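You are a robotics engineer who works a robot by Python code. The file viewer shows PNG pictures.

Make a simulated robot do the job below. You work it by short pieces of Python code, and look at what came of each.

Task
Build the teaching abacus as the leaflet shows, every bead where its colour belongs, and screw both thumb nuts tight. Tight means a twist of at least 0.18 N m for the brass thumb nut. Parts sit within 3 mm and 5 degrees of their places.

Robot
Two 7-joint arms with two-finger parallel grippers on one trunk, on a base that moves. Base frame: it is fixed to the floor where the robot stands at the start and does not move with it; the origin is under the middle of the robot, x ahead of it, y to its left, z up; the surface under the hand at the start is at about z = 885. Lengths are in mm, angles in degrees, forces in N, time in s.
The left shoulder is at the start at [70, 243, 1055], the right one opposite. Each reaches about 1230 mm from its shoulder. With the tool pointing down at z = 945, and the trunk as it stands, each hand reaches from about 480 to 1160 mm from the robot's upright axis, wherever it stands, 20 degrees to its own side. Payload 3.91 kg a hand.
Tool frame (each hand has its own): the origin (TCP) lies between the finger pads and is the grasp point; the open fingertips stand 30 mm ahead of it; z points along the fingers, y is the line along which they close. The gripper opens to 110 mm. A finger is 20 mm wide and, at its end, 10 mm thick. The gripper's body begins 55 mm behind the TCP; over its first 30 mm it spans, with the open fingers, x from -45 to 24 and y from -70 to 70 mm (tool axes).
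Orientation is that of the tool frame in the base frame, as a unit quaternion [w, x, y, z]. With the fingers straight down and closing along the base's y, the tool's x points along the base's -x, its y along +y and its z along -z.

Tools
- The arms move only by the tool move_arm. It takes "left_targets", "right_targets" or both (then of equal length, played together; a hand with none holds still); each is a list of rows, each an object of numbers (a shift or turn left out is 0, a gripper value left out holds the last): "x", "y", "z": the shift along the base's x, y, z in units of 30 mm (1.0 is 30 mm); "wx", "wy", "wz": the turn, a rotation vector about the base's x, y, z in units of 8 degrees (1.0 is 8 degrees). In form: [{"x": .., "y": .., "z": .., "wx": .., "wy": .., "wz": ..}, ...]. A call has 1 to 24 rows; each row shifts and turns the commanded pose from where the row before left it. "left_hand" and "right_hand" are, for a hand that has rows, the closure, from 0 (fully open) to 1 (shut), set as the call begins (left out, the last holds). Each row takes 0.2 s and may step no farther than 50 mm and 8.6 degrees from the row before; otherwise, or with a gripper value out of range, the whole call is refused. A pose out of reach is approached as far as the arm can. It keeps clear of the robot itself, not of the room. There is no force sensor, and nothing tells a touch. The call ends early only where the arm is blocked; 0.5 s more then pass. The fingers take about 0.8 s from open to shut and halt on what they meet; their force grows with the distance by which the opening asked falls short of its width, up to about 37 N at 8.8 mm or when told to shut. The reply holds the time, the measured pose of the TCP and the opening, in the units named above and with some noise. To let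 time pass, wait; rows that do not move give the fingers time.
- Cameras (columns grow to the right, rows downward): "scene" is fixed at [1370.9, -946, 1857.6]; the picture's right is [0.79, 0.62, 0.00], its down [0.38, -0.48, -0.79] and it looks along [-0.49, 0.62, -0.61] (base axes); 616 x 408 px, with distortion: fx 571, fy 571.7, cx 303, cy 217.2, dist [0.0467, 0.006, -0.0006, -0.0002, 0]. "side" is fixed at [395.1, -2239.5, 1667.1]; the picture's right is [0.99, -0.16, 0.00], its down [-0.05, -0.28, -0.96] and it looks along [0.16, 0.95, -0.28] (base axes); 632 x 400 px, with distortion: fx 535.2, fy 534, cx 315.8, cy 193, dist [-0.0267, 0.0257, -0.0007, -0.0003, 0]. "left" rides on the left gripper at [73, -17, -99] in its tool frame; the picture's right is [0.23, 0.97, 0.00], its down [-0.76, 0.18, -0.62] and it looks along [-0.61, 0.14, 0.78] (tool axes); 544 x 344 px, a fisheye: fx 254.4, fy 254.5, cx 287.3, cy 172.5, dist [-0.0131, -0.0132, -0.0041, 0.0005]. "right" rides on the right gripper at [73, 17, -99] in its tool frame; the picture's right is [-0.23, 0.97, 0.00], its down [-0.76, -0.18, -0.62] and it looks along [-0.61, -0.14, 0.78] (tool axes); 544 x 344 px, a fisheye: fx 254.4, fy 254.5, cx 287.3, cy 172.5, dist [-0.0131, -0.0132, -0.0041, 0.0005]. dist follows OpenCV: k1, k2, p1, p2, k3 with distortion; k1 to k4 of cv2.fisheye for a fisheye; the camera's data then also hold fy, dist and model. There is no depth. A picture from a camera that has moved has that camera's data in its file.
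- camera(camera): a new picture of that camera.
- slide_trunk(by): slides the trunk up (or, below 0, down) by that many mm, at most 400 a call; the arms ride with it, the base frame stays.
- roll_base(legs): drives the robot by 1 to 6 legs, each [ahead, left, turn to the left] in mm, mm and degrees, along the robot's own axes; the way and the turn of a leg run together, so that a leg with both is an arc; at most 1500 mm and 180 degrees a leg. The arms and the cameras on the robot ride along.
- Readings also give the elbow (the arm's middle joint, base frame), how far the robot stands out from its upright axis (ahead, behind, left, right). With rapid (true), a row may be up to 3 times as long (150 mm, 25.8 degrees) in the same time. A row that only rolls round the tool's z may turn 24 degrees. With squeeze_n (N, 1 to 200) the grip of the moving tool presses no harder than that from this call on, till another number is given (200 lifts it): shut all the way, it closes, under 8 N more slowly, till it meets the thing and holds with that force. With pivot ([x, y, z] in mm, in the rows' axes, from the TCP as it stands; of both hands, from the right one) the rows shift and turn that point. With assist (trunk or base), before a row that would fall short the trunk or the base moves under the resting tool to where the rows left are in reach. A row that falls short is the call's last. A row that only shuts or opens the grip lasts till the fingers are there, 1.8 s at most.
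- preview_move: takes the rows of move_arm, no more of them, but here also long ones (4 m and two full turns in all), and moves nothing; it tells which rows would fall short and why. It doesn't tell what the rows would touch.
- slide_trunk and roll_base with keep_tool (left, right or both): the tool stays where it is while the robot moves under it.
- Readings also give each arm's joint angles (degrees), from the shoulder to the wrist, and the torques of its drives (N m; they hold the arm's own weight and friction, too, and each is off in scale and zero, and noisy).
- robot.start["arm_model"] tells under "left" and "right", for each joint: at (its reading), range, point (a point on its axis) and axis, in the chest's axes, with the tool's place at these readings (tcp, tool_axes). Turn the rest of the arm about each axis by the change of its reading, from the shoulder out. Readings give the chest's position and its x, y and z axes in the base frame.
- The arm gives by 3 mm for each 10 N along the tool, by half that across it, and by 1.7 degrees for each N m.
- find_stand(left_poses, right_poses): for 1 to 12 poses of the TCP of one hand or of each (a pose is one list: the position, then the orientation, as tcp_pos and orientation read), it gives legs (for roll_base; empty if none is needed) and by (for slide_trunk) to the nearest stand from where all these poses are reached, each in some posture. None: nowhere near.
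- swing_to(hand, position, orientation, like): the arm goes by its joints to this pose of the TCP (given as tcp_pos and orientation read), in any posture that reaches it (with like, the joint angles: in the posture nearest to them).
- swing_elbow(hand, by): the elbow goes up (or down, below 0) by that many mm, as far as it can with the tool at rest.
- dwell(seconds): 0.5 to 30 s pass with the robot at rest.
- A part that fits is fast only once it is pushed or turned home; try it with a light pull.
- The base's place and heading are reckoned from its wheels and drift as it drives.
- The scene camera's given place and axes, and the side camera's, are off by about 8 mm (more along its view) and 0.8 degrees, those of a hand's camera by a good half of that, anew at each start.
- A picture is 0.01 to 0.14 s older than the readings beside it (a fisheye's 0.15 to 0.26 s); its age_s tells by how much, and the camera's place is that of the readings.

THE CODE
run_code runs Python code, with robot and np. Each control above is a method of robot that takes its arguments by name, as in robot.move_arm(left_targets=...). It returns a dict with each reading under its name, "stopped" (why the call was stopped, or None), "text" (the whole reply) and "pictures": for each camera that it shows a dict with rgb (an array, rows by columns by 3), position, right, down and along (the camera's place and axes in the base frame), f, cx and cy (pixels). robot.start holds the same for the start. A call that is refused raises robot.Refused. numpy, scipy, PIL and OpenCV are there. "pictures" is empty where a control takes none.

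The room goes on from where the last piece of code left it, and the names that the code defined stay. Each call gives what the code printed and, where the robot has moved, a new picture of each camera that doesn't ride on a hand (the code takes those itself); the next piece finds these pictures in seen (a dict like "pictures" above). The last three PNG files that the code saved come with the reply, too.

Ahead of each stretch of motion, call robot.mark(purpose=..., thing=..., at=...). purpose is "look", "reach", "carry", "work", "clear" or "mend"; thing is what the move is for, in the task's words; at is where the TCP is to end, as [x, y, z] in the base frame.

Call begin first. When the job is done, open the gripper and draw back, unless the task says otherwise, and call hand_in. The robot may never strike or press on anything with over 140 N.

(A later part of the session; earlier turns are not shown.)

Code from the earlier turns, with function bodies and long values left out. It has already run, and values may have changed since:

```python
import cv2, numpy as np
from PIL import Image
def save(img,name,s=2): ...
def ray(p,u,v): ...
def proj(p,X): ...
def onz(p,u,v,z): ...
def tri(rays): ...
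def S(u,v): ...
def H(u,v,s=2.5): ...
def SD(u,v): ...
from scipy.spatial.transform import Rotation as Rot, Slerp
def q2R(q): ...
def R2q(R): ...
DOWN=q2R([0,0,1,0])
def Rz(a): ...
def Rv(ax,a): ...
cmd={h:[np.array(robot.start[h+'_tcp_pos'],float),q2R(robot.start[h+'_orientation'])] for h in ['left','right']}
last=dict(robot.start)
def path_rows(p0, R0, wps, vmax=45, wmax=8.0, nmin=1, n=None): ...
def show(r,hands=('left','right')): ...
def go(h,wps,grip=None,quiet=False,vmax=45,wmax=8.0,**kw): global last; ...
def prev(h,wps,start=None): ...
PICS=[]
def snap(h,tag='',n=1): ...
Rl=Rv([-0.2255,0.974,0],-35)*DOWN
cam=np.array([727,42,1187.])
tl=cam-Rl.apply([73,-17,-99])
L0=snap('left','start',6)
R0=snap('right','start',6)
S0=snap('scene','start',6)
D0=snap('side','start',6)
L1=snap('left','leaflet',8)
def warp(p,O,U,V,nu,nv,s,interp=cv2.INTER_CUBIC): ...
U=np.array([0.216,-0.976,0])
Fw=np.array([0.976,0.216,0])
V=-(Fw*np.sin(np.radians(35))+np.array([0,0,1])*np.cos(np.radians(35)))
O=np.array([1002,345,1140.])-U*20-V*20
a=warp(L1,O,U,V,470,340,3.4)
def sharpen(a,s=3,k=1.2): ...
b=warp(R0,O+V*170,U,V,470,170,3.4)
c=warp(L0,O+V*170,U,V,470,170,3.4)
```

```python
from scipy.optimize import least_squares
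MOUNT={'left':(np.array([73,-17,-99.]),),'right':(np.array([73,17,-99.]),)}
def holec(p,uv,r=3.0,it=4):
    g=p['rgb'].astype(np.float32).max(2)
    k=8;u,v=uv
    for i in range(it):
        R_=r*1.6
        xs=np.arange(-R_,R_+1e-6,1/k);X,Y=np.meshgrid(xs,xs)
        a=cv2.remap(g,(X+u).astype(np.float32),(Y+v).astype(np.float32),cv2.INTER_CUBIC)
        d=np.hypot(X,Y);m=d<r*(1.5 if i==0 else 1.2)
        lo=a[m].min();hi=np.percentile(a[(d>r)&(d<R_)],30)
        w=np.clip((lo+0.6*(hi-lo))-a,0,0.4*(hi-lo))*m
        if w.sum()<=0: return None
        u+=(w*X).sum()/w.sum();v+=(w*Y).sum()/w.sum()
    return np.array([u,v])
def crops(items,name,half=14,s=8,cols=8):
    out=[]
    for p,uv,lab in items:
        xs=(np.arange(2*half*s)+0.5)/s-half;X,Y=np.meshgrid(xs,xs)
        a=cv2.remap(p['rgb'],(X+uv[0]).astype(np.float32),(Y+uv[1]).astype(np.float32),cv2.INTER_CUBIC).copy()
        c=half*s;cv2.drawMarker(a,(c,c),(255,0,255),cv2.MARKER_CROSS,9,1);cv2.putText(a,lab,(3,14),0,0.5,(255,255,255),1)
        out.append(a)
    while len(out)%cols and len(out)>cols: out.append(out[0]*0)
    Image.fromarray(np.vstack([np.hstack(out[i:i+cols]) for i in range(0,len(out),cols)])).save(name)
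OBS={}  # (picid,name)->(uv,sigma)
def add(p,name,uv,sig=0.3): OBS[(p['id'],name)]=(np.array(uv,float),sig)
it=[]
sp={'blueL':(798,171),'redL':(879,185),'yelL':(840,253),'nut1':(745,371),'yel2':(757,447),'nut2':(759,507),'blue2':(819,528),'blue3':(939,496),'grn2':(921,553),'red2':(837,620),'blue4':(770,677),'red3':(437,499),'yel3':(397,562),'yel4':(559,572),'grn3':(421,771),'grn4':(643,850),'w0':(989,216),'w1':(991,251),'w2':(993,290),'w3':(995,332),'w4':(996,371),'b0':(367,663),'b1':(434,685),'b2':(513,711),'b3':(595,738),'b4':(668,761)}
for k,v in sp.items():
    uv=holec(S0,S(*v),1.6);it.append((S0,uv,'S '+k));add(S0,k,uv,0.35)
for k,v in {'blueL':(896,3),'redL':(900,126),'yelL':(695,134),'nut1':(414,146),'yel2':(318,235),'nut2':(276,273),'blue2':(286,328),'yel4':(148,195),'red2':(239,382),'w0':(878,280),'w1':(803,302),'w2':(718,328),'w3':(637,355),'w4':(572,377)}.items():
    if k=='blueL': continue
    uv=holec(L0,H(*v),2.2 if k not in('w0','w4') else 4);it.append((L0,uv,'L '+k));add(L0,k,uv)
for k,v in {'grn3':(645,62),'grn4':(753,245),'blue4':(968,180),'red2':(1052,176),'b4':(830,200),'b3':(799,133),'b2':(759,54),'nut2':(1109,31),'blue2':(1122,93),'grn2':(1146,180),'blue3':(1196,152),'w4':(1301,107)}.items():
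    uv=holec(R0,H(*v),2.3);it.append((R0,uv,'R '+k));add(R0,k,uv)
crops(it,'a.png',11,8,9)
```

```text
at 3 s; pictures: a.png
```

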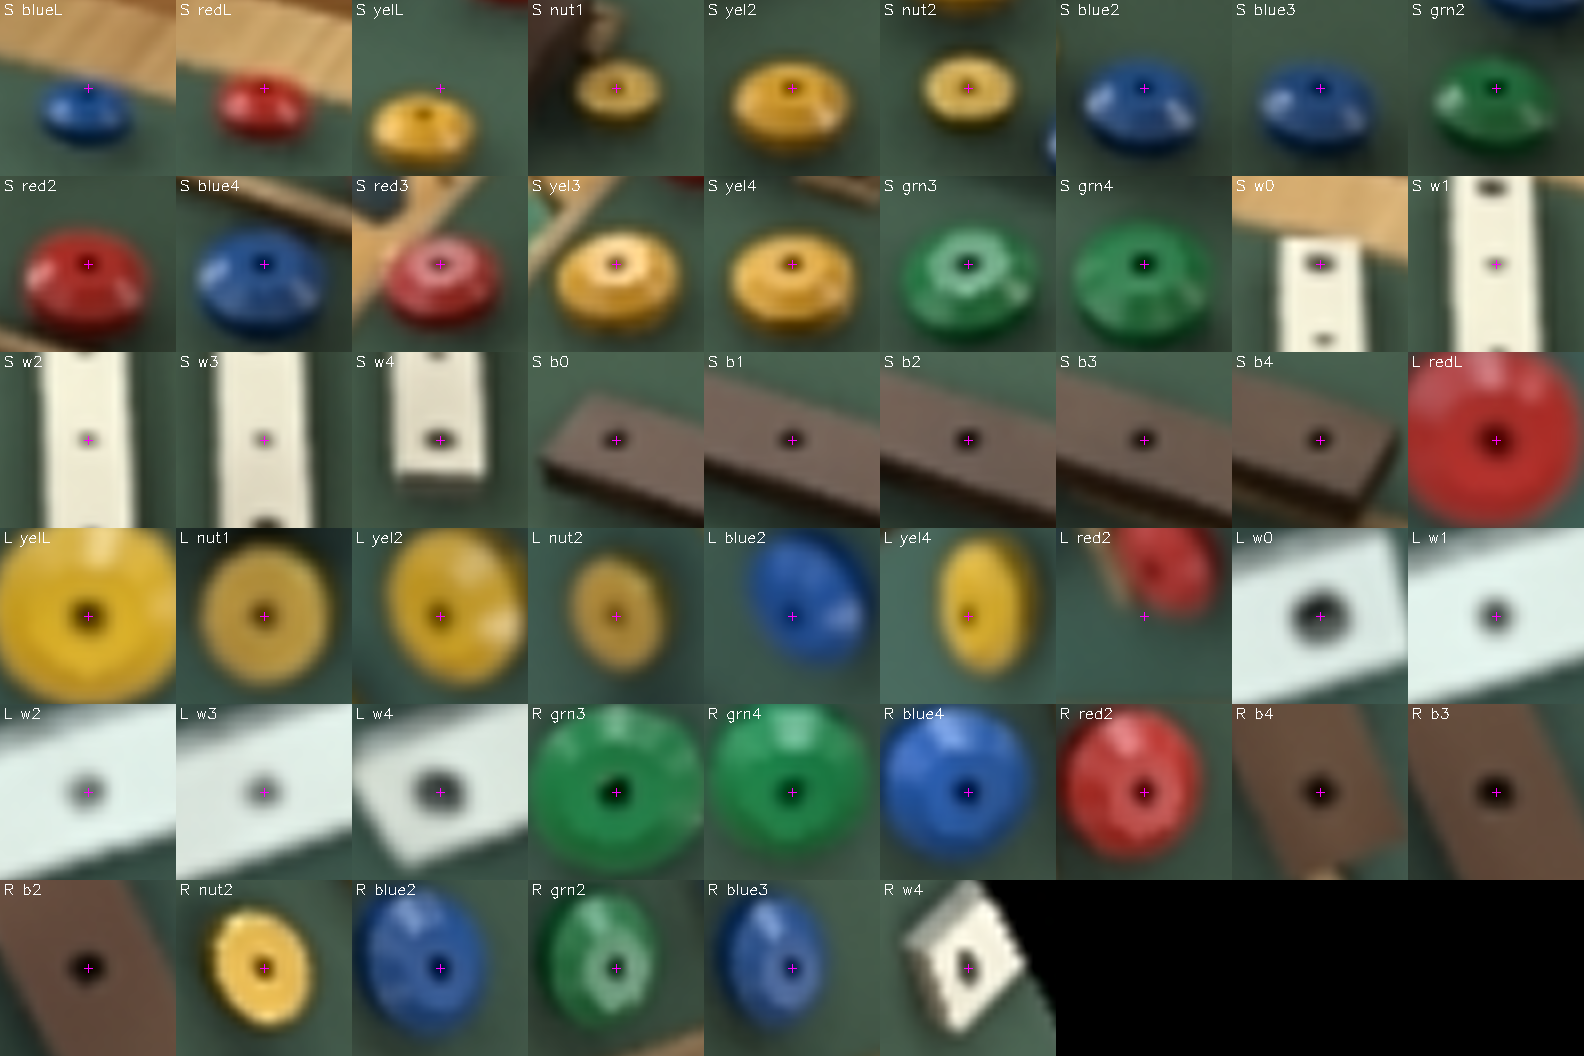

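```python
add(S0,'yelL',holec(S0,np.array(OBS[(S0['id'],'yelL')][0])+[-2.1,3.1],1.2),0.4)
del OBS[(L0['id'],'red2')]
for k in('blueL','redL'): OBS[(S0['id'],k)]=(OBS[(S0['id'],k)][0],0.6)
def nomC(h):
    s=1 if h=='left' else -1
    return None
# nominal camera in the tool frame from the start readings
NOM={}
for h,p in(('left',L0),('right',R0)):
    Rt=q2R(robot.start[h+'_orientation']);C=np.stack([p['right'],p['down'],p['along']],1)
    print(h,Rt.inv().apply(p['position']-np.array(robot.start[h+'_tcp_pos'])),(Rt.inv().as_matrix()@C).T.round(4))
Rt=q2R(last['left_orientation']);p=L1;C=np.stack([p['right'],p['down'],p['along']],1)
print(Rt.inv().apply(p['position']-np.array(last['left_tcp_pos'])),(Rt.inv().as_matrix()@C).T.round(4))
def mkC(s):
    al=np.array([-0.6064,s*0.1412,0.7826]);al/=np.linalg.norm(al);ri=np.array([s*0.2269,0.9739,0]);ri-=al*(ri@al);ri/=np.linalg.norm(ri)
    return np.stack([ri,np.cross(al,ri),al],1)
NOM={'left':(np.array([73,-17,-99.]),mkC(1)),'right':(np.array([73,17,-99.]),mkC(-1))}
DEL={c:np.zeros(6) for c in('left','right','scene','side')}
def toolcam(h,p,d=None):
    d=DEL[h] if d is None else d
    C=NOM[h][1]@Rot.from_rotvec(d[3:],degrees=True).as_matrix()
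    q=dict(p);q.update(position=NOM[h][0]+NOM[h][1]@d[:3],right=C[:,0],down=C[:,1],along=C[:,2]);return q
def draw(p,polys,s=4,box=None,pts=(),sh=False):
    x0,y0,x1,y1=box or (0,0,p['rgb'].shape[1],p['rgb'].shape[0])
    a=cv2.resize(p['rgb'][y0:y1,x0:x1],None,fx=s,fy=s,interpolation=cv2.INTER_CUBIC)
    if sh: a=sharpen(a,s,1.0)
    a=np.ascontiguousarray(a)
    for pl in polys:
        pl=np.array(pl,float);pl=np.vstack([np.linspace(pl[i],pl[i+1],6) for i in range(len(pl)-1)])
        q=(proj(p,pl)-[x0,y0]+0.5)*s-0.5
        cv2.polylines(a,[(q*16).astype(np.int32)],False,(255,0,255),1,cv2.LINE_AA,4)
    for X in pts:
        q=(proj(p,X)[0]-[x0,y0]+0.5)*s-0.5
        cv2.drawMarker(a,(int(round(q[0])),int(round(q[1]))),(0,255,255),cv2.MARKER_CROSS,9,1)
    return a
def fingers(g): return [[(10,s*g/2,-40),(10,s*g/2,30),(-10,s*g/2,30),(-10,s*g/2,-40)] for s in(1,-1)]+[[(10,s*g/2,30),(10,s*(g/2+10),30),(10,s*(g/2+10),0)] for s in(1,-1)]
Image.fromarray(draw(toolcam('left',L1),fingers(109.9),4,(90,80,480,260))).save('a.png')
Image.fromarray(draw(toolcam('right',R0),fingers(109.9),4,(110,80,500,260))).save('b.png')
```

```text
left [ 71.9982208  -17.7982208  -99.02080356] [[ 0.2255  0.9743 -0.0032]
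 [-0.7615  0.1742 -0.6245]
 [-0.6078  0.1432  0.7811]]
right [ 73.1  17.4 -98.3] [[-2.269e-01  9.739e-01 -1.000e-04]
 [-7.621e-01 -1.777e-01 -6.226e-01]
 [-6.064e-01 -1.412e-01  7.826e-01]]
[ 72.05017515 -16.35455615 -99.02257699] [[ 2.263e-01  9.741e-01 -8.000e-04]
 [-7.616e-01  1.765e-01 -6.236e-01]
 [-6.074e-01  1.418e-01  7.818e-01]]
at 3 s; pictures: a.png, b.png
```

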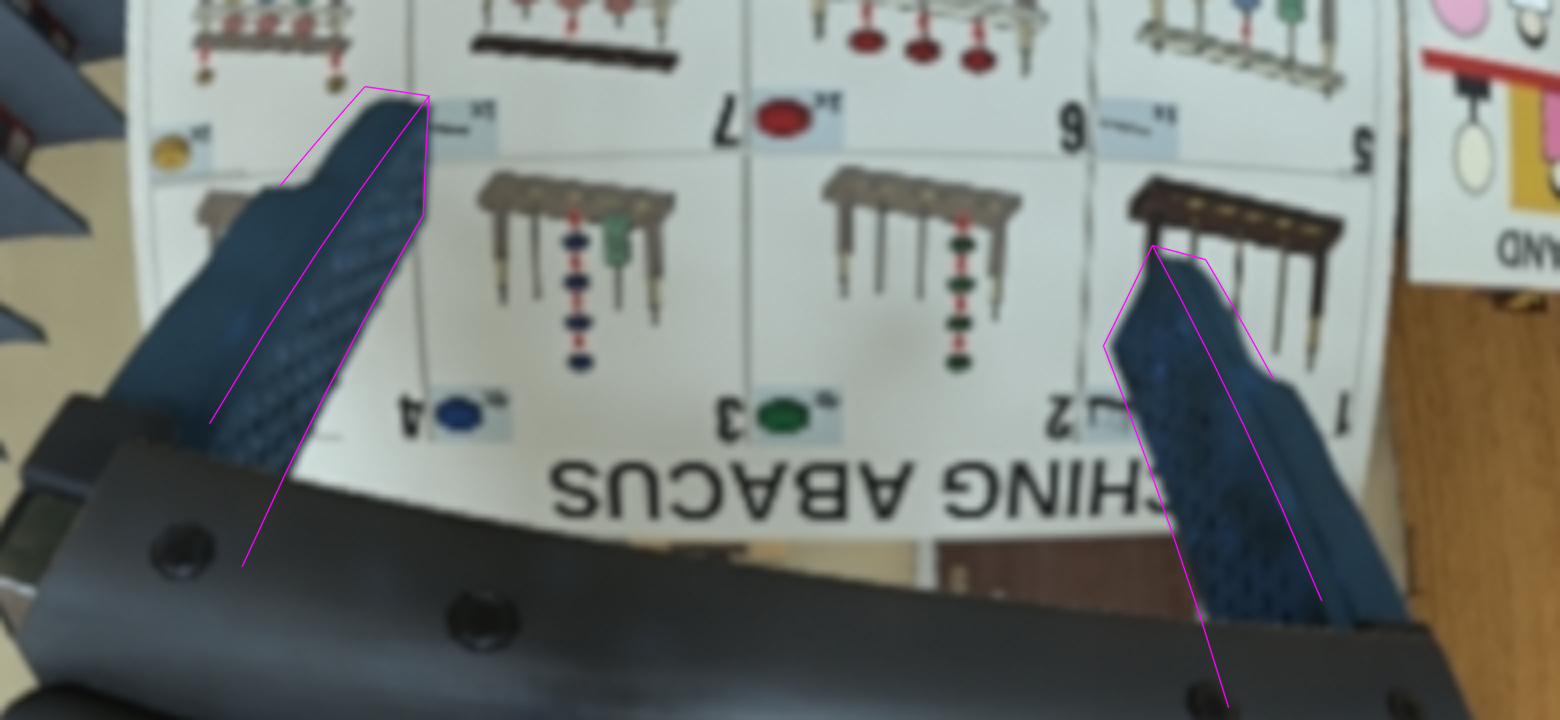

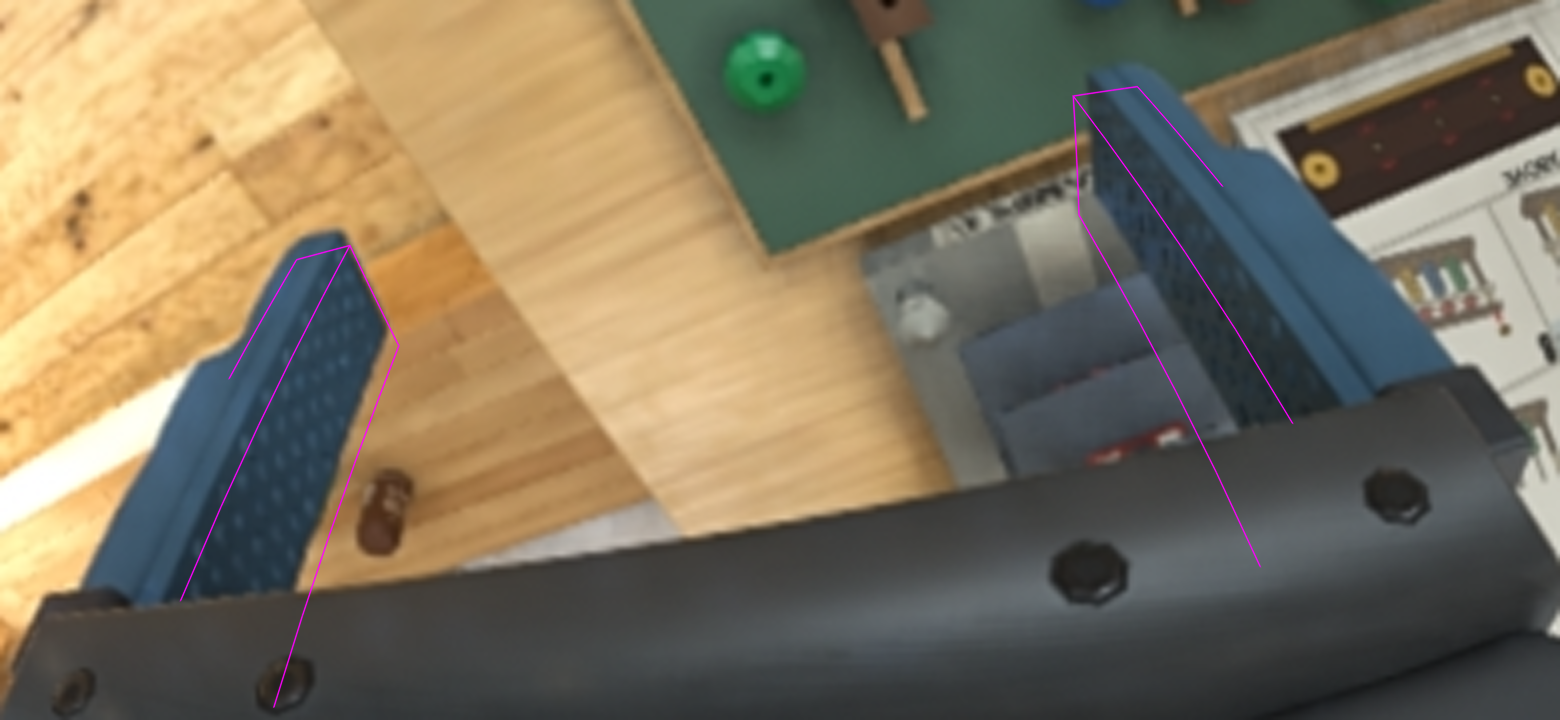

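```python
def B(u,v,box,s): return np.array([(u+0.5)/s-0.5+box[0],(v+0.5)/s-0.5+box[1]])
TOBS=[]  # (hand, tool point, uv, sigma)
g=109.9/2
for X,uv in[((10,-g,30),(428,100)),((-10,-g,30),(423,217)),((10,g,30),(1155,248)),((-10,g,30),(1111,345))]: TOBS.append(('left',np.array(X),B(*uv,(90,80),4),0.7))
for X,uv in[((10,-g,30),(343,231)),((-10,-g,30),(391,326)),((10,g,30),(1088,71)),((-10,g,30),(1095,190))]: TOBS.append(('right',np.array(X),B(*uv,(110,80),4),0.7))
PD={}
def corr(p,d=None,pd=None):
    d=DEL[p['cam']] if d is None else d
    pd=PD.get(p['id'],np.zeros(6)) if pd is None else pd
    C=np.stack([p['right'],p['down'],p['along']],1);u,_,vt=np.linalg.svd(C);C=u@vt
    C2=Rot.from_rotvec(pd[3:],degrees=True).as_matrix()@C@Rot.from_rotvec(d[3:],degrees=True).as_matrix()
    q=dict(p);q.update(position=p['position']+C@d[:3]+pd[:3],right=C2[:,0],down=C2[:,1],along=C2[:,2]);return q
PT={}
def group(n):
    for k in('blue','red','yel','grn'):
        if n.startswith(k): return 'bead'
    if n.startswith('nut'): return 'nut'
    if n[0]=='w' and n[1:].isdigit(): return 'w'
    if n.startswith('rod'): return 'rod'
    if n.startswith('post'): return 'post'
    return None
ZG={'bead':905.,'nut':895.,'w':895.,'rod':1040.,'post':1050.}
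from scipy.sparse import lil_matrix
def BA(verbose=True,sp=0.3,sr=0.08):
    names=sorted({n for _,n in OBS});pids=sorted({i for i,_ in OBS if PICS[i]['cam'] in('left','right')});cams=list(DEL);gs=list(ZG)
    for n in names:
        if n not in PT:
            rs=[ray(corr(PICS[i]),*OBS[(i,m)][0]) for i,m in OBS if m==n];z=ZG.get(group(n),900)
            PT[n]=tri(rs)[0] if len(rs)>1 else rs[0][0]+rs[0][1]*(z-rs[0][0][2])/rs[0][1][2]
    x0=np.concatenate([DEL[c] for c in cams]+[PD.get(i,np.zeros(6)) for i in pids]+[PT[n] for n in names]+[[ZG[g] for g in gs]])
    o1=24;o2=o1+6*len(pids);o3=o2+3*len(names);ni={n:i for i,n in enumerate(names)}
    byp={}
    for (i,n),(uv,s) in OBS.items(): byp.setdefault(i,[]).append((ni[n],uv,s))
    byp={i:(np.array([a[0] for a in l]),np.array([a[1] for a in l]),np.array([a[2] for a in l])) for i,l in byp.items()}
    gi=[(ni[n],gs.index(group(n))) for n in names if group(n)];gi=np.array(gi)
    pri=np.concatenate([[2.5,2.5,3,.35,.35,.35]]*2+[[6,6,12,.6,.6,.6]]*2);X0=np.array([PT[n] for n in names])
    def f(x,det=False):
        X=x[o2:o3].reshape(-1,3);r=[x[:24]/pri,(x[o1:o2].reshape(-1,6)/[sp,sp,sp,sr,sr,sr]).ravel()];D={}
        for i,(ix,uv,s) in byp.items():
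            p=PICS[i];c=cams.index(p['cam']);pd=x[o1+6*pids.index(i):][:6] if i in pids else np.zeros(6)
            e=proj(corr(p,x[6*c:6*c+6],pd),X[ix])-uv;D[i]=e;r.append((e/s[:,None]).ravel())
        for h,Xt,uv,s in TOBS:
            c=cams.index(h);r.append((proj(toolcam(h,L0,x[6*c:6*c+6]),Xt)[0]-uv)/s)
        r.append((X[gi[:,0],2]-x[o3:][gi[:,1]])/0.2);r.append((X-X0).ravel()/300);r.append((x[o3:]-x0[o3:])/300)
        return D if det else np.concatenate(r)
    s=least_squares(f,x0,loss='soft_l1',f_scale=2.0,x_scale=1.0,max_nfev=15);x=s.x
    sd=np.sqrt(np.diag(np.linalg.pinv(s.jac.T@s.jac)))
    for k,c in enumerate(cams): DEL[c]=x[6*k:6*k+6]
    for k,i in enumerate(pids): PD[i]=x[o1+6*k:o1+6*k+6]
    for n in names: PT[n]=x[o2+3*ni[n]:][:3];SDV[n]=sd[o2+3*ni[n]:][:3]
    for k,g in enumerate(gs): ZG[g]=x[o3+k]
    D=f(x,True)
    if verbose:
        for k,c in enumerate(cams): print(c,DEL[c].round(2),'sd',sd[6*k:6*k+6].round(2))
        print({g:(round(ZG[g],1),round(sd[o3+k],1)) for k,g in enumerate(gs)})
        print('rms',{i:round(float(np.sqrt((e**2).mean())),2) for i,e in D.items()})
        for i,e in D.items():
            for j,ee in zip(byp[i][0],e):
                if np.hypot(*ee)>1.0: print('  big',i,names[j],ee.round(1))
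SDV={}
np.set_printoptions(suppress=True,linewidth=160)
BA()
for n in PT: print(n,PT[n].round(1),SDV[n].round(1))
p=robot.camera(camera='right')['pictures']['right'];print(p['position'],p['along'],last['right_tcp_pos'],last['right_orientation'])
```

```text
left [-0.49 -0.89  0.11 -0.4   0.12  0.31] sd [0.91 1.02 0.73 0.38 0.29 0.22]
right [-0.22  0.65  1.73 -0.74  0.31  0.11] sd [1.12 1.16 1.55 0.43 0.32 0.23]
scene [ 0.26  0.19  0.12 -0.11 -0.39  0.44] sd [5.02 4.88 9.03 0.18 0.23 0.29]
side [ 0.  0. -0. -0.  0.  0.] sd [ 6.   6.  12.   0.6  0.6  0.6]
{'bead': (np.float64(904.8), np.float64(4.2)), 'nut': (np.float64(899.8), np.float64(4.4)), 'w': (np.float64(897.3), np.float64(4.2)), 'rod': (np.float64(1040.0), np.float64(300.0)), 'post': (np.float64(1050.0), np.float64(300.0))}
rms {2: 1.47, 0: 0.94, 1: 0.9}
  big 2 blueL [ 3.3 -1.4]
  big 2 redL [-1.2 -0.1]
  big 2 yelL [-1.4 -0.1]
  big 2 nut2 [-1.5 -0.1]
  big 2 blue2 [-1.8 -0.2]
  big 2 blue3 [2.3 0.3]
  big 2 grn2 [2.  0.4]
  big 2 red2 [1.2 0.6]
  big 2 red3 [ 3.9 -0.6]
  big 2 yel3 [ 4.  -0.5]
  big 2 yel4 [ 0.6 -0.9]
  big 2 w4 [-2.  0.]
  big 2 b0 [ 4.3 -0.5]
  big 2 b1 [ 4.3 -0.6]
  big 0 yelL [-0.   1.3]
  big 0 nut2 [-0.2 -1.7]
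  big 0 blue2 [ 0.1 -1.6]
  big 0 yel4 [-1.3  0.5]
  big 0 w4 [ 0.9 -2.9]
  big 1 nut2 [-1.2  1.1]
  big 1 blue2 [-1.6  1.1]
  big 1 grn2 [ 0.1 -1.3]
  big 1 blue3 [-0.  -1.5]
  big 1 w4 [-2.3  1.4]
b0 [ 640.9 -346.3  899.8] [163.1 134.  213.6]
b1 [ 688.3 -333.2  899.8] [154.7 138.9 216.7]
b2 [ 739.9 -330.   903.9] [2.3 2.8 4.7]
b3 [ 797.5 -315.5  904.3] [2.4 2.8 4.6]
b4 [ 847.5 -303.8  906.1] [2.6 2.7 4.5]
blue2 [791.8 -68.9 905. ] [2.8 3.4 4.2]
blue3 [840.6  34.3 886.9] [3.8 7.1 6.3]
blue4 [ 851.8 -198.3  897.6] [2.7 2.9 4.7]
blueL [511.4 327.3 904.8] [9.2 9.5 4.2]
grn2 [864.8 -29.4 889.9] [3.5 5.2 5.6]
grn3 [ 728.2 -401.5  905.3] [2.3 3.1 4.2]
grn4 [ 874.6 -362.6  904.9] [2.8 2.9 4.2]
nut1 [643.4  47.8 902.2] [2.7 3.2 4.1]
nut2 [742.8 -73.7 898.2] [2.7 3.5 4.3]
red2 [ 856.7 -126.1  894.5] [3.  3.6 5.1]
red3 [ 566.7 -203.   904.8] [9.9 8.  4.2]
redL [576.9 331.6 904.8] [3.1 4.6 4.2]
w0 [680.2 355.2 897. ] [3.3 4.7 4.2]
w1 [708.5 311.7 897.1] [3.4 4.2 4.2]
w2 [740.4 261.2 897.1] [3.4 3.8 4.2]
w3 [772.1 210.8 897.6] [3.5 3.4 4.2]
w4 [793.7 168.2 897.3] [3.6 3.4 4.2]
yel2 [708.9 -25.5 907.7] [2.7 3.3 4.1]
yel3 [ 590.5 -267.6  904.8] [10.   8.   4.2]
yel4 [ 680.6 -212.   907.3] [2.6 3.8 4.6]
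yelL [613.2 217.9 906.3] [3.  3.3 4.2]
[ 697.1 -357.  1322.7] [ 0.6057 -0.1408 -0.7832] [770.6, -374.5, 1223.7] [0.0, 0.0, 1.0, 0.0]
at 3 s; pictures: none, as the robot has not moved
```

```python
import inspect
_ls=least_squares
def least_squares(f,x0,loss=None,f_scale=1,x_scale=1,max_nfev=15):
    # Gauss-Newton with IRLS at the end
    class O: pass
    x=x0.copy()
    for it in range(8):
        r=f(x);J=np.empty((len(r),len(x)))
        for j in range(len(x)):
            y=x.copy();y[j]+=1e-3;J[:,j]=(f(y)-r)/1e-3
        w=np.ones(len(r)) if it<2 else 1/np.sqrt(np.maximum(1,np.abs(r)/2))
        dx=np.linalg.lstsq(J*w[:,None],-r*w,rcond=None)[0];x+=dx
        if it>=3 and np.abs(dx).max()<0.03: break
    o=O();o.x=x;o.jac=J*w[:,None];return o
BA()
for n in PT: print(n,PT[n].round(1),SDV[n].round(1))
```

```text
left [-0.32 -0.58  1.05 -0.03 -0.06  0.12] sd [0.67 0.68 0.59 0.25 0.21 0.14]
right [-1.54  2.32  4.85 -0.04  0.28  0.22] sd [0.62 0.65 0.57 0.24 0.2  0.12]
scene [-3.37  5.59  4.78 -0.   -0.76 -0.18] sd [4.15 3.71 4.92 0.15 0.16 0.2 ]
side [ 0.  0. -0. -0. -0.  0.] sd [ 6.   6.  12.   0.6  0.6  0.6]
{'bead': (np.float64(905.7), np.float64(2.1)), 'nut': (np.float64(899.4), np.float64(2.1)), 'w': (np.float64(899.1), np.float64(2.2)), 'rod': (np.float64(1040.0), np.float64(300.0)), 'post': (np.float64(1050.0), np.float64(300.0))}
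rms {2: 0.09, 0: 0.06, 1: 0.05}
b0 [ 630.  -362.7  898.2] [165.3 131.1 213.3]
b1 [ 677.1 -349.1  898. ] [157.  136.1 216.4]
b2 [ 737.6 -338.7  905.5] [1.4 0.9 2.7]
b3 [ 794.5 -324.7  908.2] [1.5 1.  2.5]
b4 [ 843.5 -313.3  911.2] [1.6 1.  2.4]
blue2 [787.9 -76.9 905.7] [1.4 1.1 2.1]
blue3 [835.8   4.1 905.7] [1.6 1.5 2.1]
blue4 [ 847.1 -211.9  905.7] [1.6 1.  2.1]
blueL [496.6 300.1 905.7] [3.  3.6 2.1]
grn2 [859.  -54.1 905.7] [1.6 1.3 2.1]
grn3 [ 725.8 -409.2  905.7] [1.4 1.1 2.1]
grn4 [ 870.9 -370.7  905.7] [1.7 1.2 2.1]
nut1 [635.8  38.2 899.4] [1.2 0.9 2.1]
nut2 [739.1 -82.  899.4] [1.4 1.  2.1]
red2 [ 851.5 -143.7  905.7] [1.6 1.1 2.1]
red3 [ 556.7 -223.1  905.7] [1.9 1.6 2.1]
redL [567.8 321.2 905.7] [1.2 1.6 2.1]
w0 [668.9 342.5 899.1] [1.4 1.8 2.2]
w1 [696.8 300.6 899.1] [1.5 1.5 2.2]
w2 [728.7 251.4 899.1] [1.5 1.3 2.2]
w3 [760.5 202.2 899.1] [1.6 1.2 2.2]
w4 [787.7 159.6 899.1] [1.7 1.1 2.2]
yel2 [701.7 -35.1 905.7] [1.3 1.  2.1]
yel3 [ 581.  -286.9  905.7] [1.9 1.6 2.1]
yel4 [ 675.3 -223.9  905.7] [1.4 1.3 2.1]
yelL [603.8 209.3 905.7] [1.1 1.  2.1]
at 3 s; pictures: none, as the robot has not moved
```

```python
S1=snap('scene','t3',10)
def zoom(p,box,s,sh=True):
    a=cv2.resize(p['rgb'][box[1]:box[3],box[0]:box[2]],None,fx=s,fy=s,interpolation=cv2.INTER_CUBIC)
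    return sharpen(a,s*0.8,1.0) if sh else a
def out(a,n): Image.fromarray(a).save(n)
out(zoom(S1,(235,148,335,273),9),'a.png')
out(zoom(D0,(255,180,305,240),16),'b.png')
```

```text
at 3 s; pictures: a.png, b.png
```

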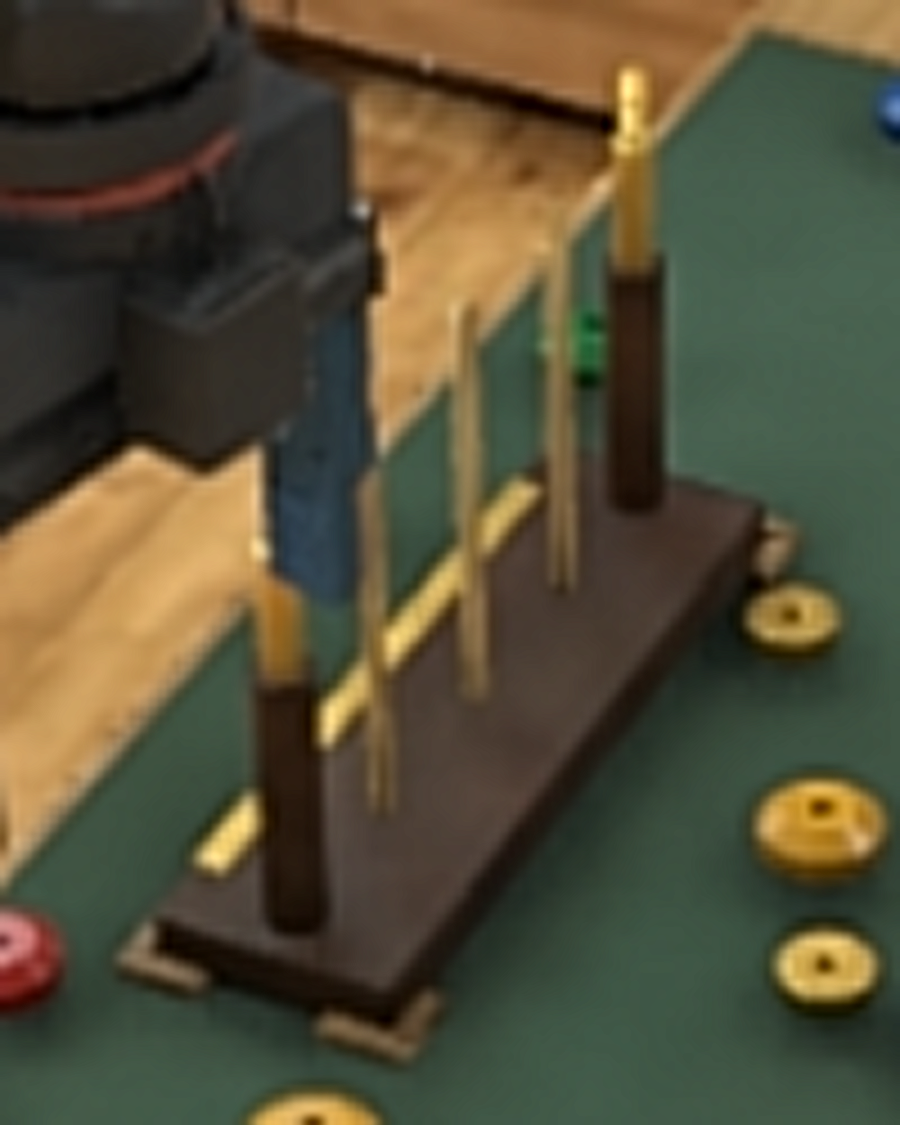

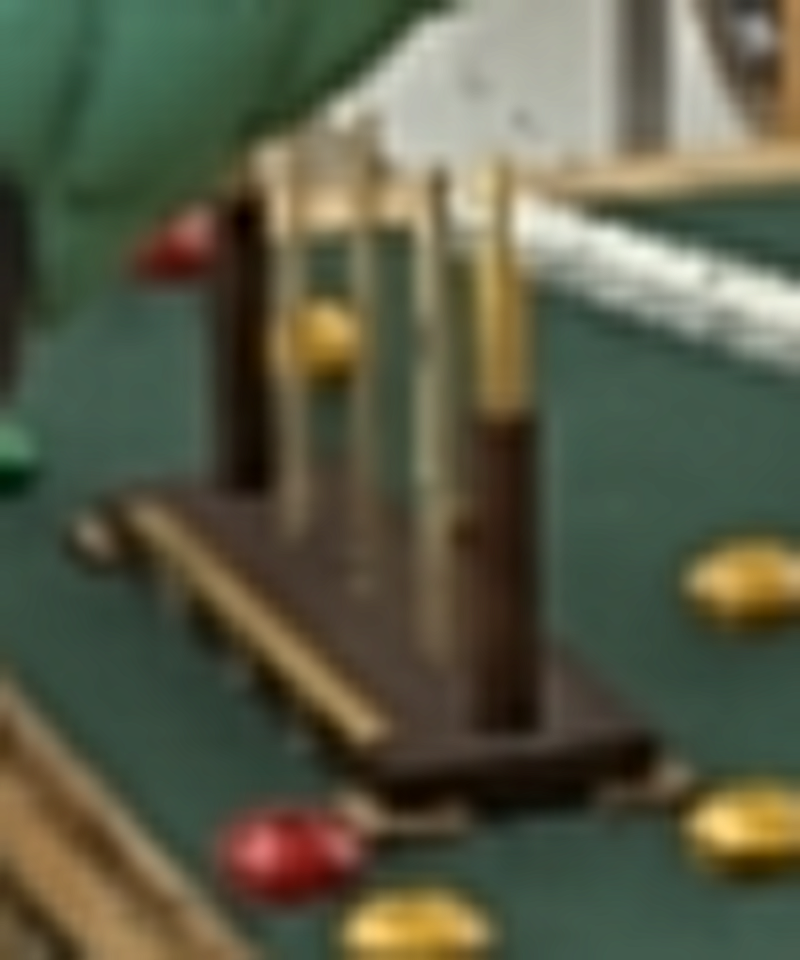

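```python
bx=(235,148)
add(S1,'postL',B(631,70,bx,9),0.7);add(S1,'rodG',B(558,222,bx,9),0.8);add(S1,'rodB',B(463,305,bx,9),0.7);add(S1,'rodY',B(370,478,bx,9),0.7)
bl=(30,0)
add(L0,'postL',B(545,258,bl,7),0.7);add(L0,'rodG',B(380,322,bl,7),0.7);add(L0,'rodB',B(186,415,bl,7),0.7);add(L0,'rodY',B(42,497,bl,7),1.0)
for n in('postL','rodG','rodB','rodY'): print(n,tri([ray(corr(p),*OBS[(p['id'],n)][0]) for p in(S1,L0)]))
cs=corr(S1)
for n,uv in{'pL':(637,502),'G':(565,585),'B':(476,693),'Y':(384,806),'pR':(297,920)}.items(): print(n,onz(cs,*B(*uv,bx,9),903).round(1))
```

```text
postL (array([ 568.36728714,   45.88778077, 1061.82664386]), [0.012137886608819664, 0.012137886608874444])
rodG (array([ 581.71981692,   -6.01475   , 1042.04537351]), [1.188346140752964, 1.1883461407530649])
rodB (array([ 592.79873601,  -58.95167655, 1046.06042411]), [0.16197582735735438, 0.16197582735738275])
rodY (array([ 612.09687339, -126.44721345, 1036.10843111]), [3.708101435539489, 3.70810143553963])
pL [566.5  50.1 903. ]
G [575.8   3.6 903. ]
B [588.4 -53.3 903. ]
Y [ 601.1 -109.5  903. ]
pR [ 614.5 -162.2  903. ]
at 3 s; pictures: none, as the robot has not moved
```

```python
for n in('rodG','rodY'):
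    for p in(S1,L0): OBS[(p['id'],n)]=(OBS[(p['id'],n)][0],3.0)
def Y(a): return Rz(a)*DOWN
def mark(pu,th,at): robot.mark(purpose=pu,thing=th,at=[round(float(x),1) for x in at])
def cl(gap): return float(1-gap/110.)
b=PT['grn2']
prev('left',[([b[0],b[1],1010],Y(-15)),([b[0],b[1],919],None),([b[0],b[1],1000],None),([700,-20,1110],None),([578,0,1100],None),([578,0,1020],None)])
mark('reach','green bead',[b[0],b[1],919])
go('left',[([b[0],b[1],1010],Y(-15))],grip=cl(56))
robot.dwell(seconds=0.5)
p=snap('left','g2 hover',4);out(draw(corr(p),[],3,pts=list(PT.values())),'a.png')
```

```text
every row is in reach
left tcp [ 858.3  -52.8 1010.5] err [-0.7  1.3  0.5] rot err [-0.37 -0.18 -0.06] gap 56.3 q [  99.3   18.2  -87.1   80.6  -82.7   96.5 -131.9]
t 4.7 stopped None
at 5 s; pictures: scene, side, a.png
```

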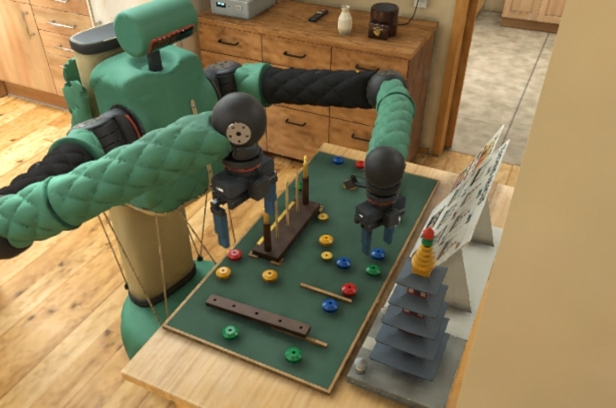

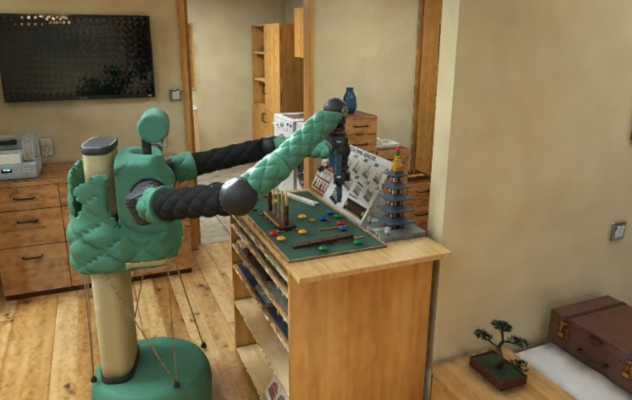

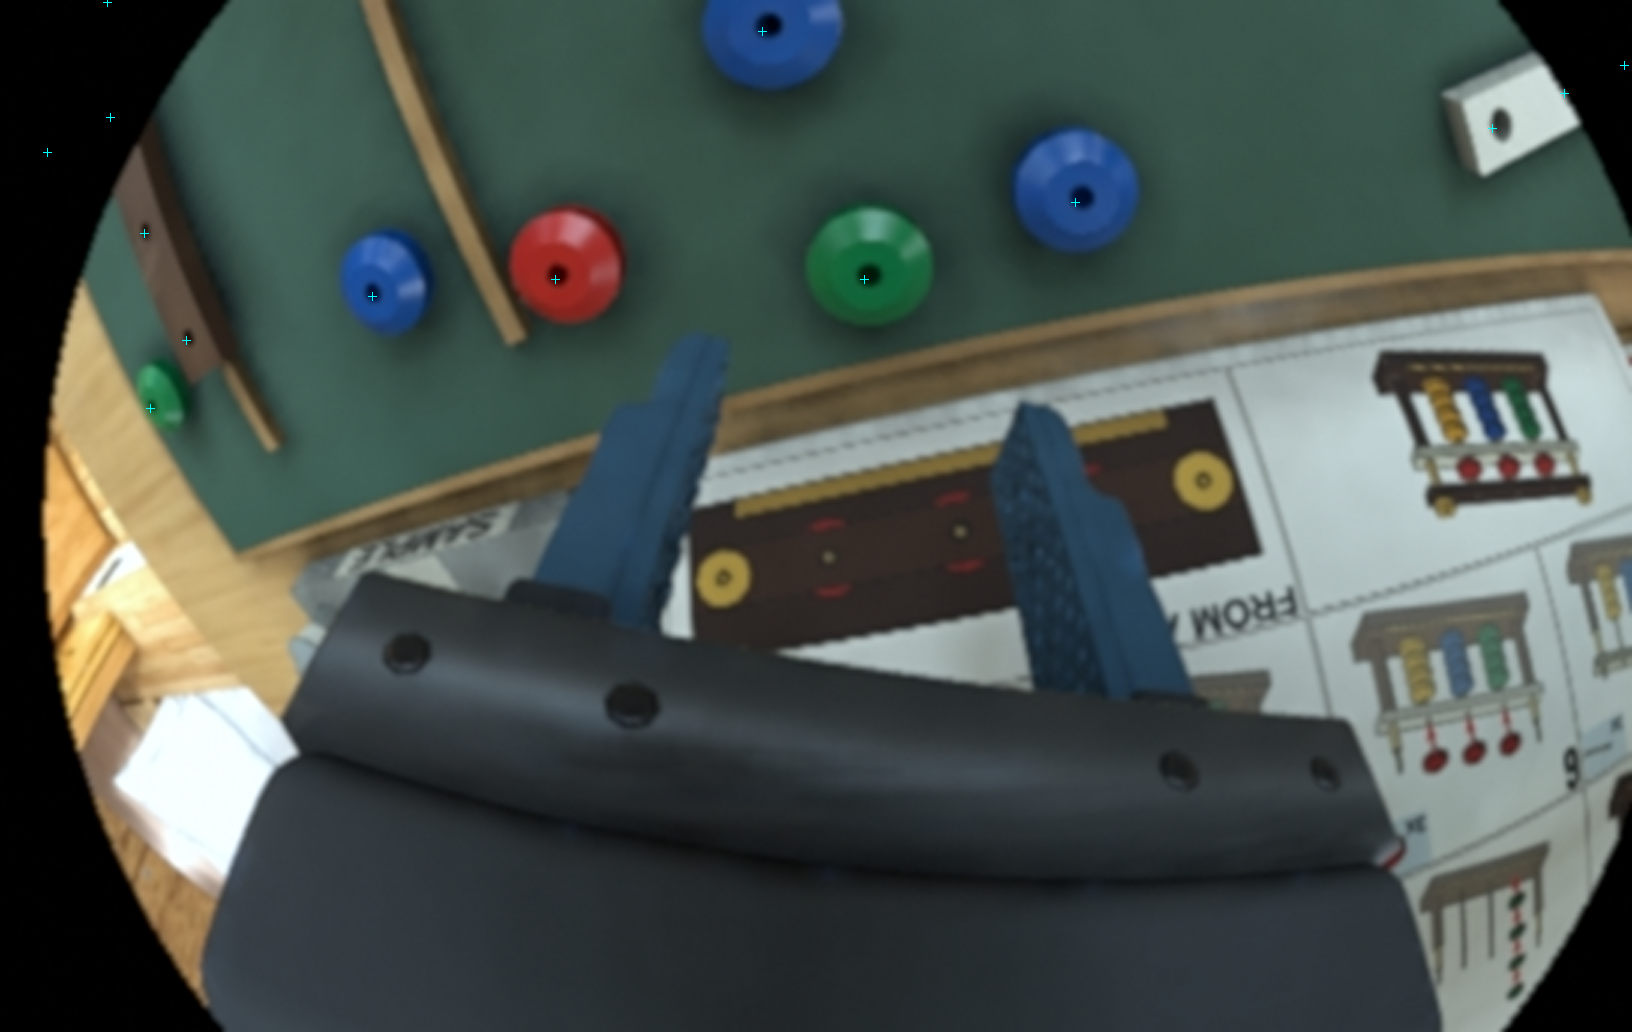

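```python
GONE=set()
def visible(p,uv,m=5):
    u,v=uv
    if not(m<u<544-m and m<v<200) or np.hypot(u-287.3,v-172.5)>262: return False
    return True
def auto(p,names=None,save_='a.png',maxd=4,skip=()):
    c=corr(p);it=[]
    for n in (names or PT):
        if n in GONE or n in skip or n.startswith('rod') or n.startswith('post'): continue
        uv=proj(c,PT[n])[0]
        if not visible(p,uv): continue
        d=PT[n]-c['position'];D=np.linalg.norm(d)
        if -d[2]/D<0.5: continue
        r=(6 if n in('w0','w4') else 3.6)/D*254
        q=holec(p,uv,max(r,1.6))
        if q is None or np.linalg.norm(q-uv)>maxd: print('miss',n);continue
        add(p,n,q,0.25);it.append((p,q,n))
    if it and save_: crops(it,save_,16,6,8)
    return it
auto(p);BA()
for n in ('grn2','blue2','blue3','red2','postL','rodB'): print(n,PT[n].round(1),SDV[n].round(1))
print(PD)
```

```text
left [ 0.06 -0.43  1.01  0.02 -0.2   0.06] sd [0.37 0.52 0.58 0.18 0.1  0.11]
right [-2.1   2.66  4.94  0.1   0.5   0.21] sd [0.47 0.49 0.56 0.17 0.14 0.11]
scene [-4.32  5.47  9.49  0.07 -0.75 -0.3 ] sd [3.76 3.39 3.36 0.13 0.15 0.17]
side [-0.  0.  0.  0. -0.  0.] sd [ 6.   6.  12.   0.6  0.6  0.6]
{'bead': (np.float64(907.4), np.float64(0.9)), 'nut': (np.float64(901.1), np.float64(1.0)), 'w': (np.float64(901.6), np.float64(0.9)), 'rod': (np.float64(1046.3), np.float64(1.5)), 'post': (np.float64(1062.7), np.float64(1.7))}
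rms {2: 0.09, 0: 0.46, 1: 0.06, 5: 1.91, 6: 0.05}
  big 0 rodY [-1.7  1.9]
  big 5 rodG [-0.2 -1.6]
  big 5 rodY [-1.3 -5. ]
grn2 [857.3 -53.2 907.4] [0.7 0.5 0.9]
blue2 [786.4 -75.6 907.4] [0.6 0.4 0.9]
blue3 [834.    4.7 907.4] [0.7 0.5 0.9]
red2 [ 850.  -142.8  907.4] [0.7 0.5 0.9]
postL [ 567.8   46.4 1062.7] [0.8 1.5 1.7]
rodB [ 592.4  -58.9 1046.3] [1.  1.8 1.5]
{0: array([-0.04686999,  0.10331543, -0.03971444,  0.05260501,  0.03692173,  0.03633792]), 1: array([-0.02160916,  0.09079741, -0.0008014 ,  0.04707055,  0.01480949,  0.02901898]), 6: array([ 0.07471699, -0.18454581,  0.0548666 , -0.08974388, -0.02697523, -0.03019533])}
at 5 s; pictures: a.png
```

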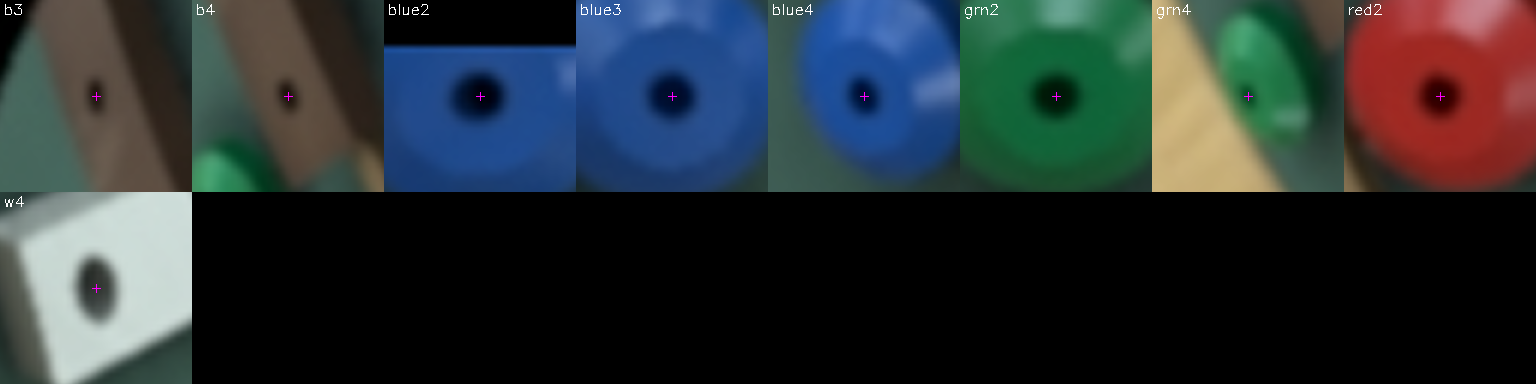

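```python
def circ(c,r,z=None,n=24):
    a=np.linspace(0,2*np.pi,n+1);z=c[2] if z is None else z
    return np.stack([c[0]+r*np.cos(a),c[1]+r*np.sin(a),z+0*a],1)
c=corr(p);zb=ZG['bead']
pl=[]
for n in('blue4','red2','grn2','grn4'): pl+=[circ(PT[n],3.4),circ(PT[n],10),circ(PT[n],18,zb-6.5),circ(PT[n],18,zb-11.5)]
a=draw(c,pl,8,(105,60,320,120),sh=True);a2=draw(c,[],8,(105,60,320,120),sh=True)
out(np.vstack([a,a2]),'a.png')
def barbox(A,Bp,hl,hw,th):
    m=(A+Bp)/2;u=(Bp-A)/np.linalg.norm(Bp-A);v=np.cross([0,0,1],u);v/=np.linalg.norm(v);w=np.cross(u,v)
    cs_=[m+u*hl*s+v*hw*t for s,t in((1,1),(1,-1),(-1,-1),(-1,1),(1,1))]
    return [cs_,[x-w*th for x in cs_]]+[[x,x-w*th] for x in cs_]
pl=barbox(PT['w0'],PT['w4'],122,13,12)
out(np.hstack([draw(c,pl,12,(470,10,535,70),sh=True),draw(c,[],12,(470,10,535,70),sh=True)]),'b.png')
```

```text
at 5 s; pictures: a.png, b.png
```

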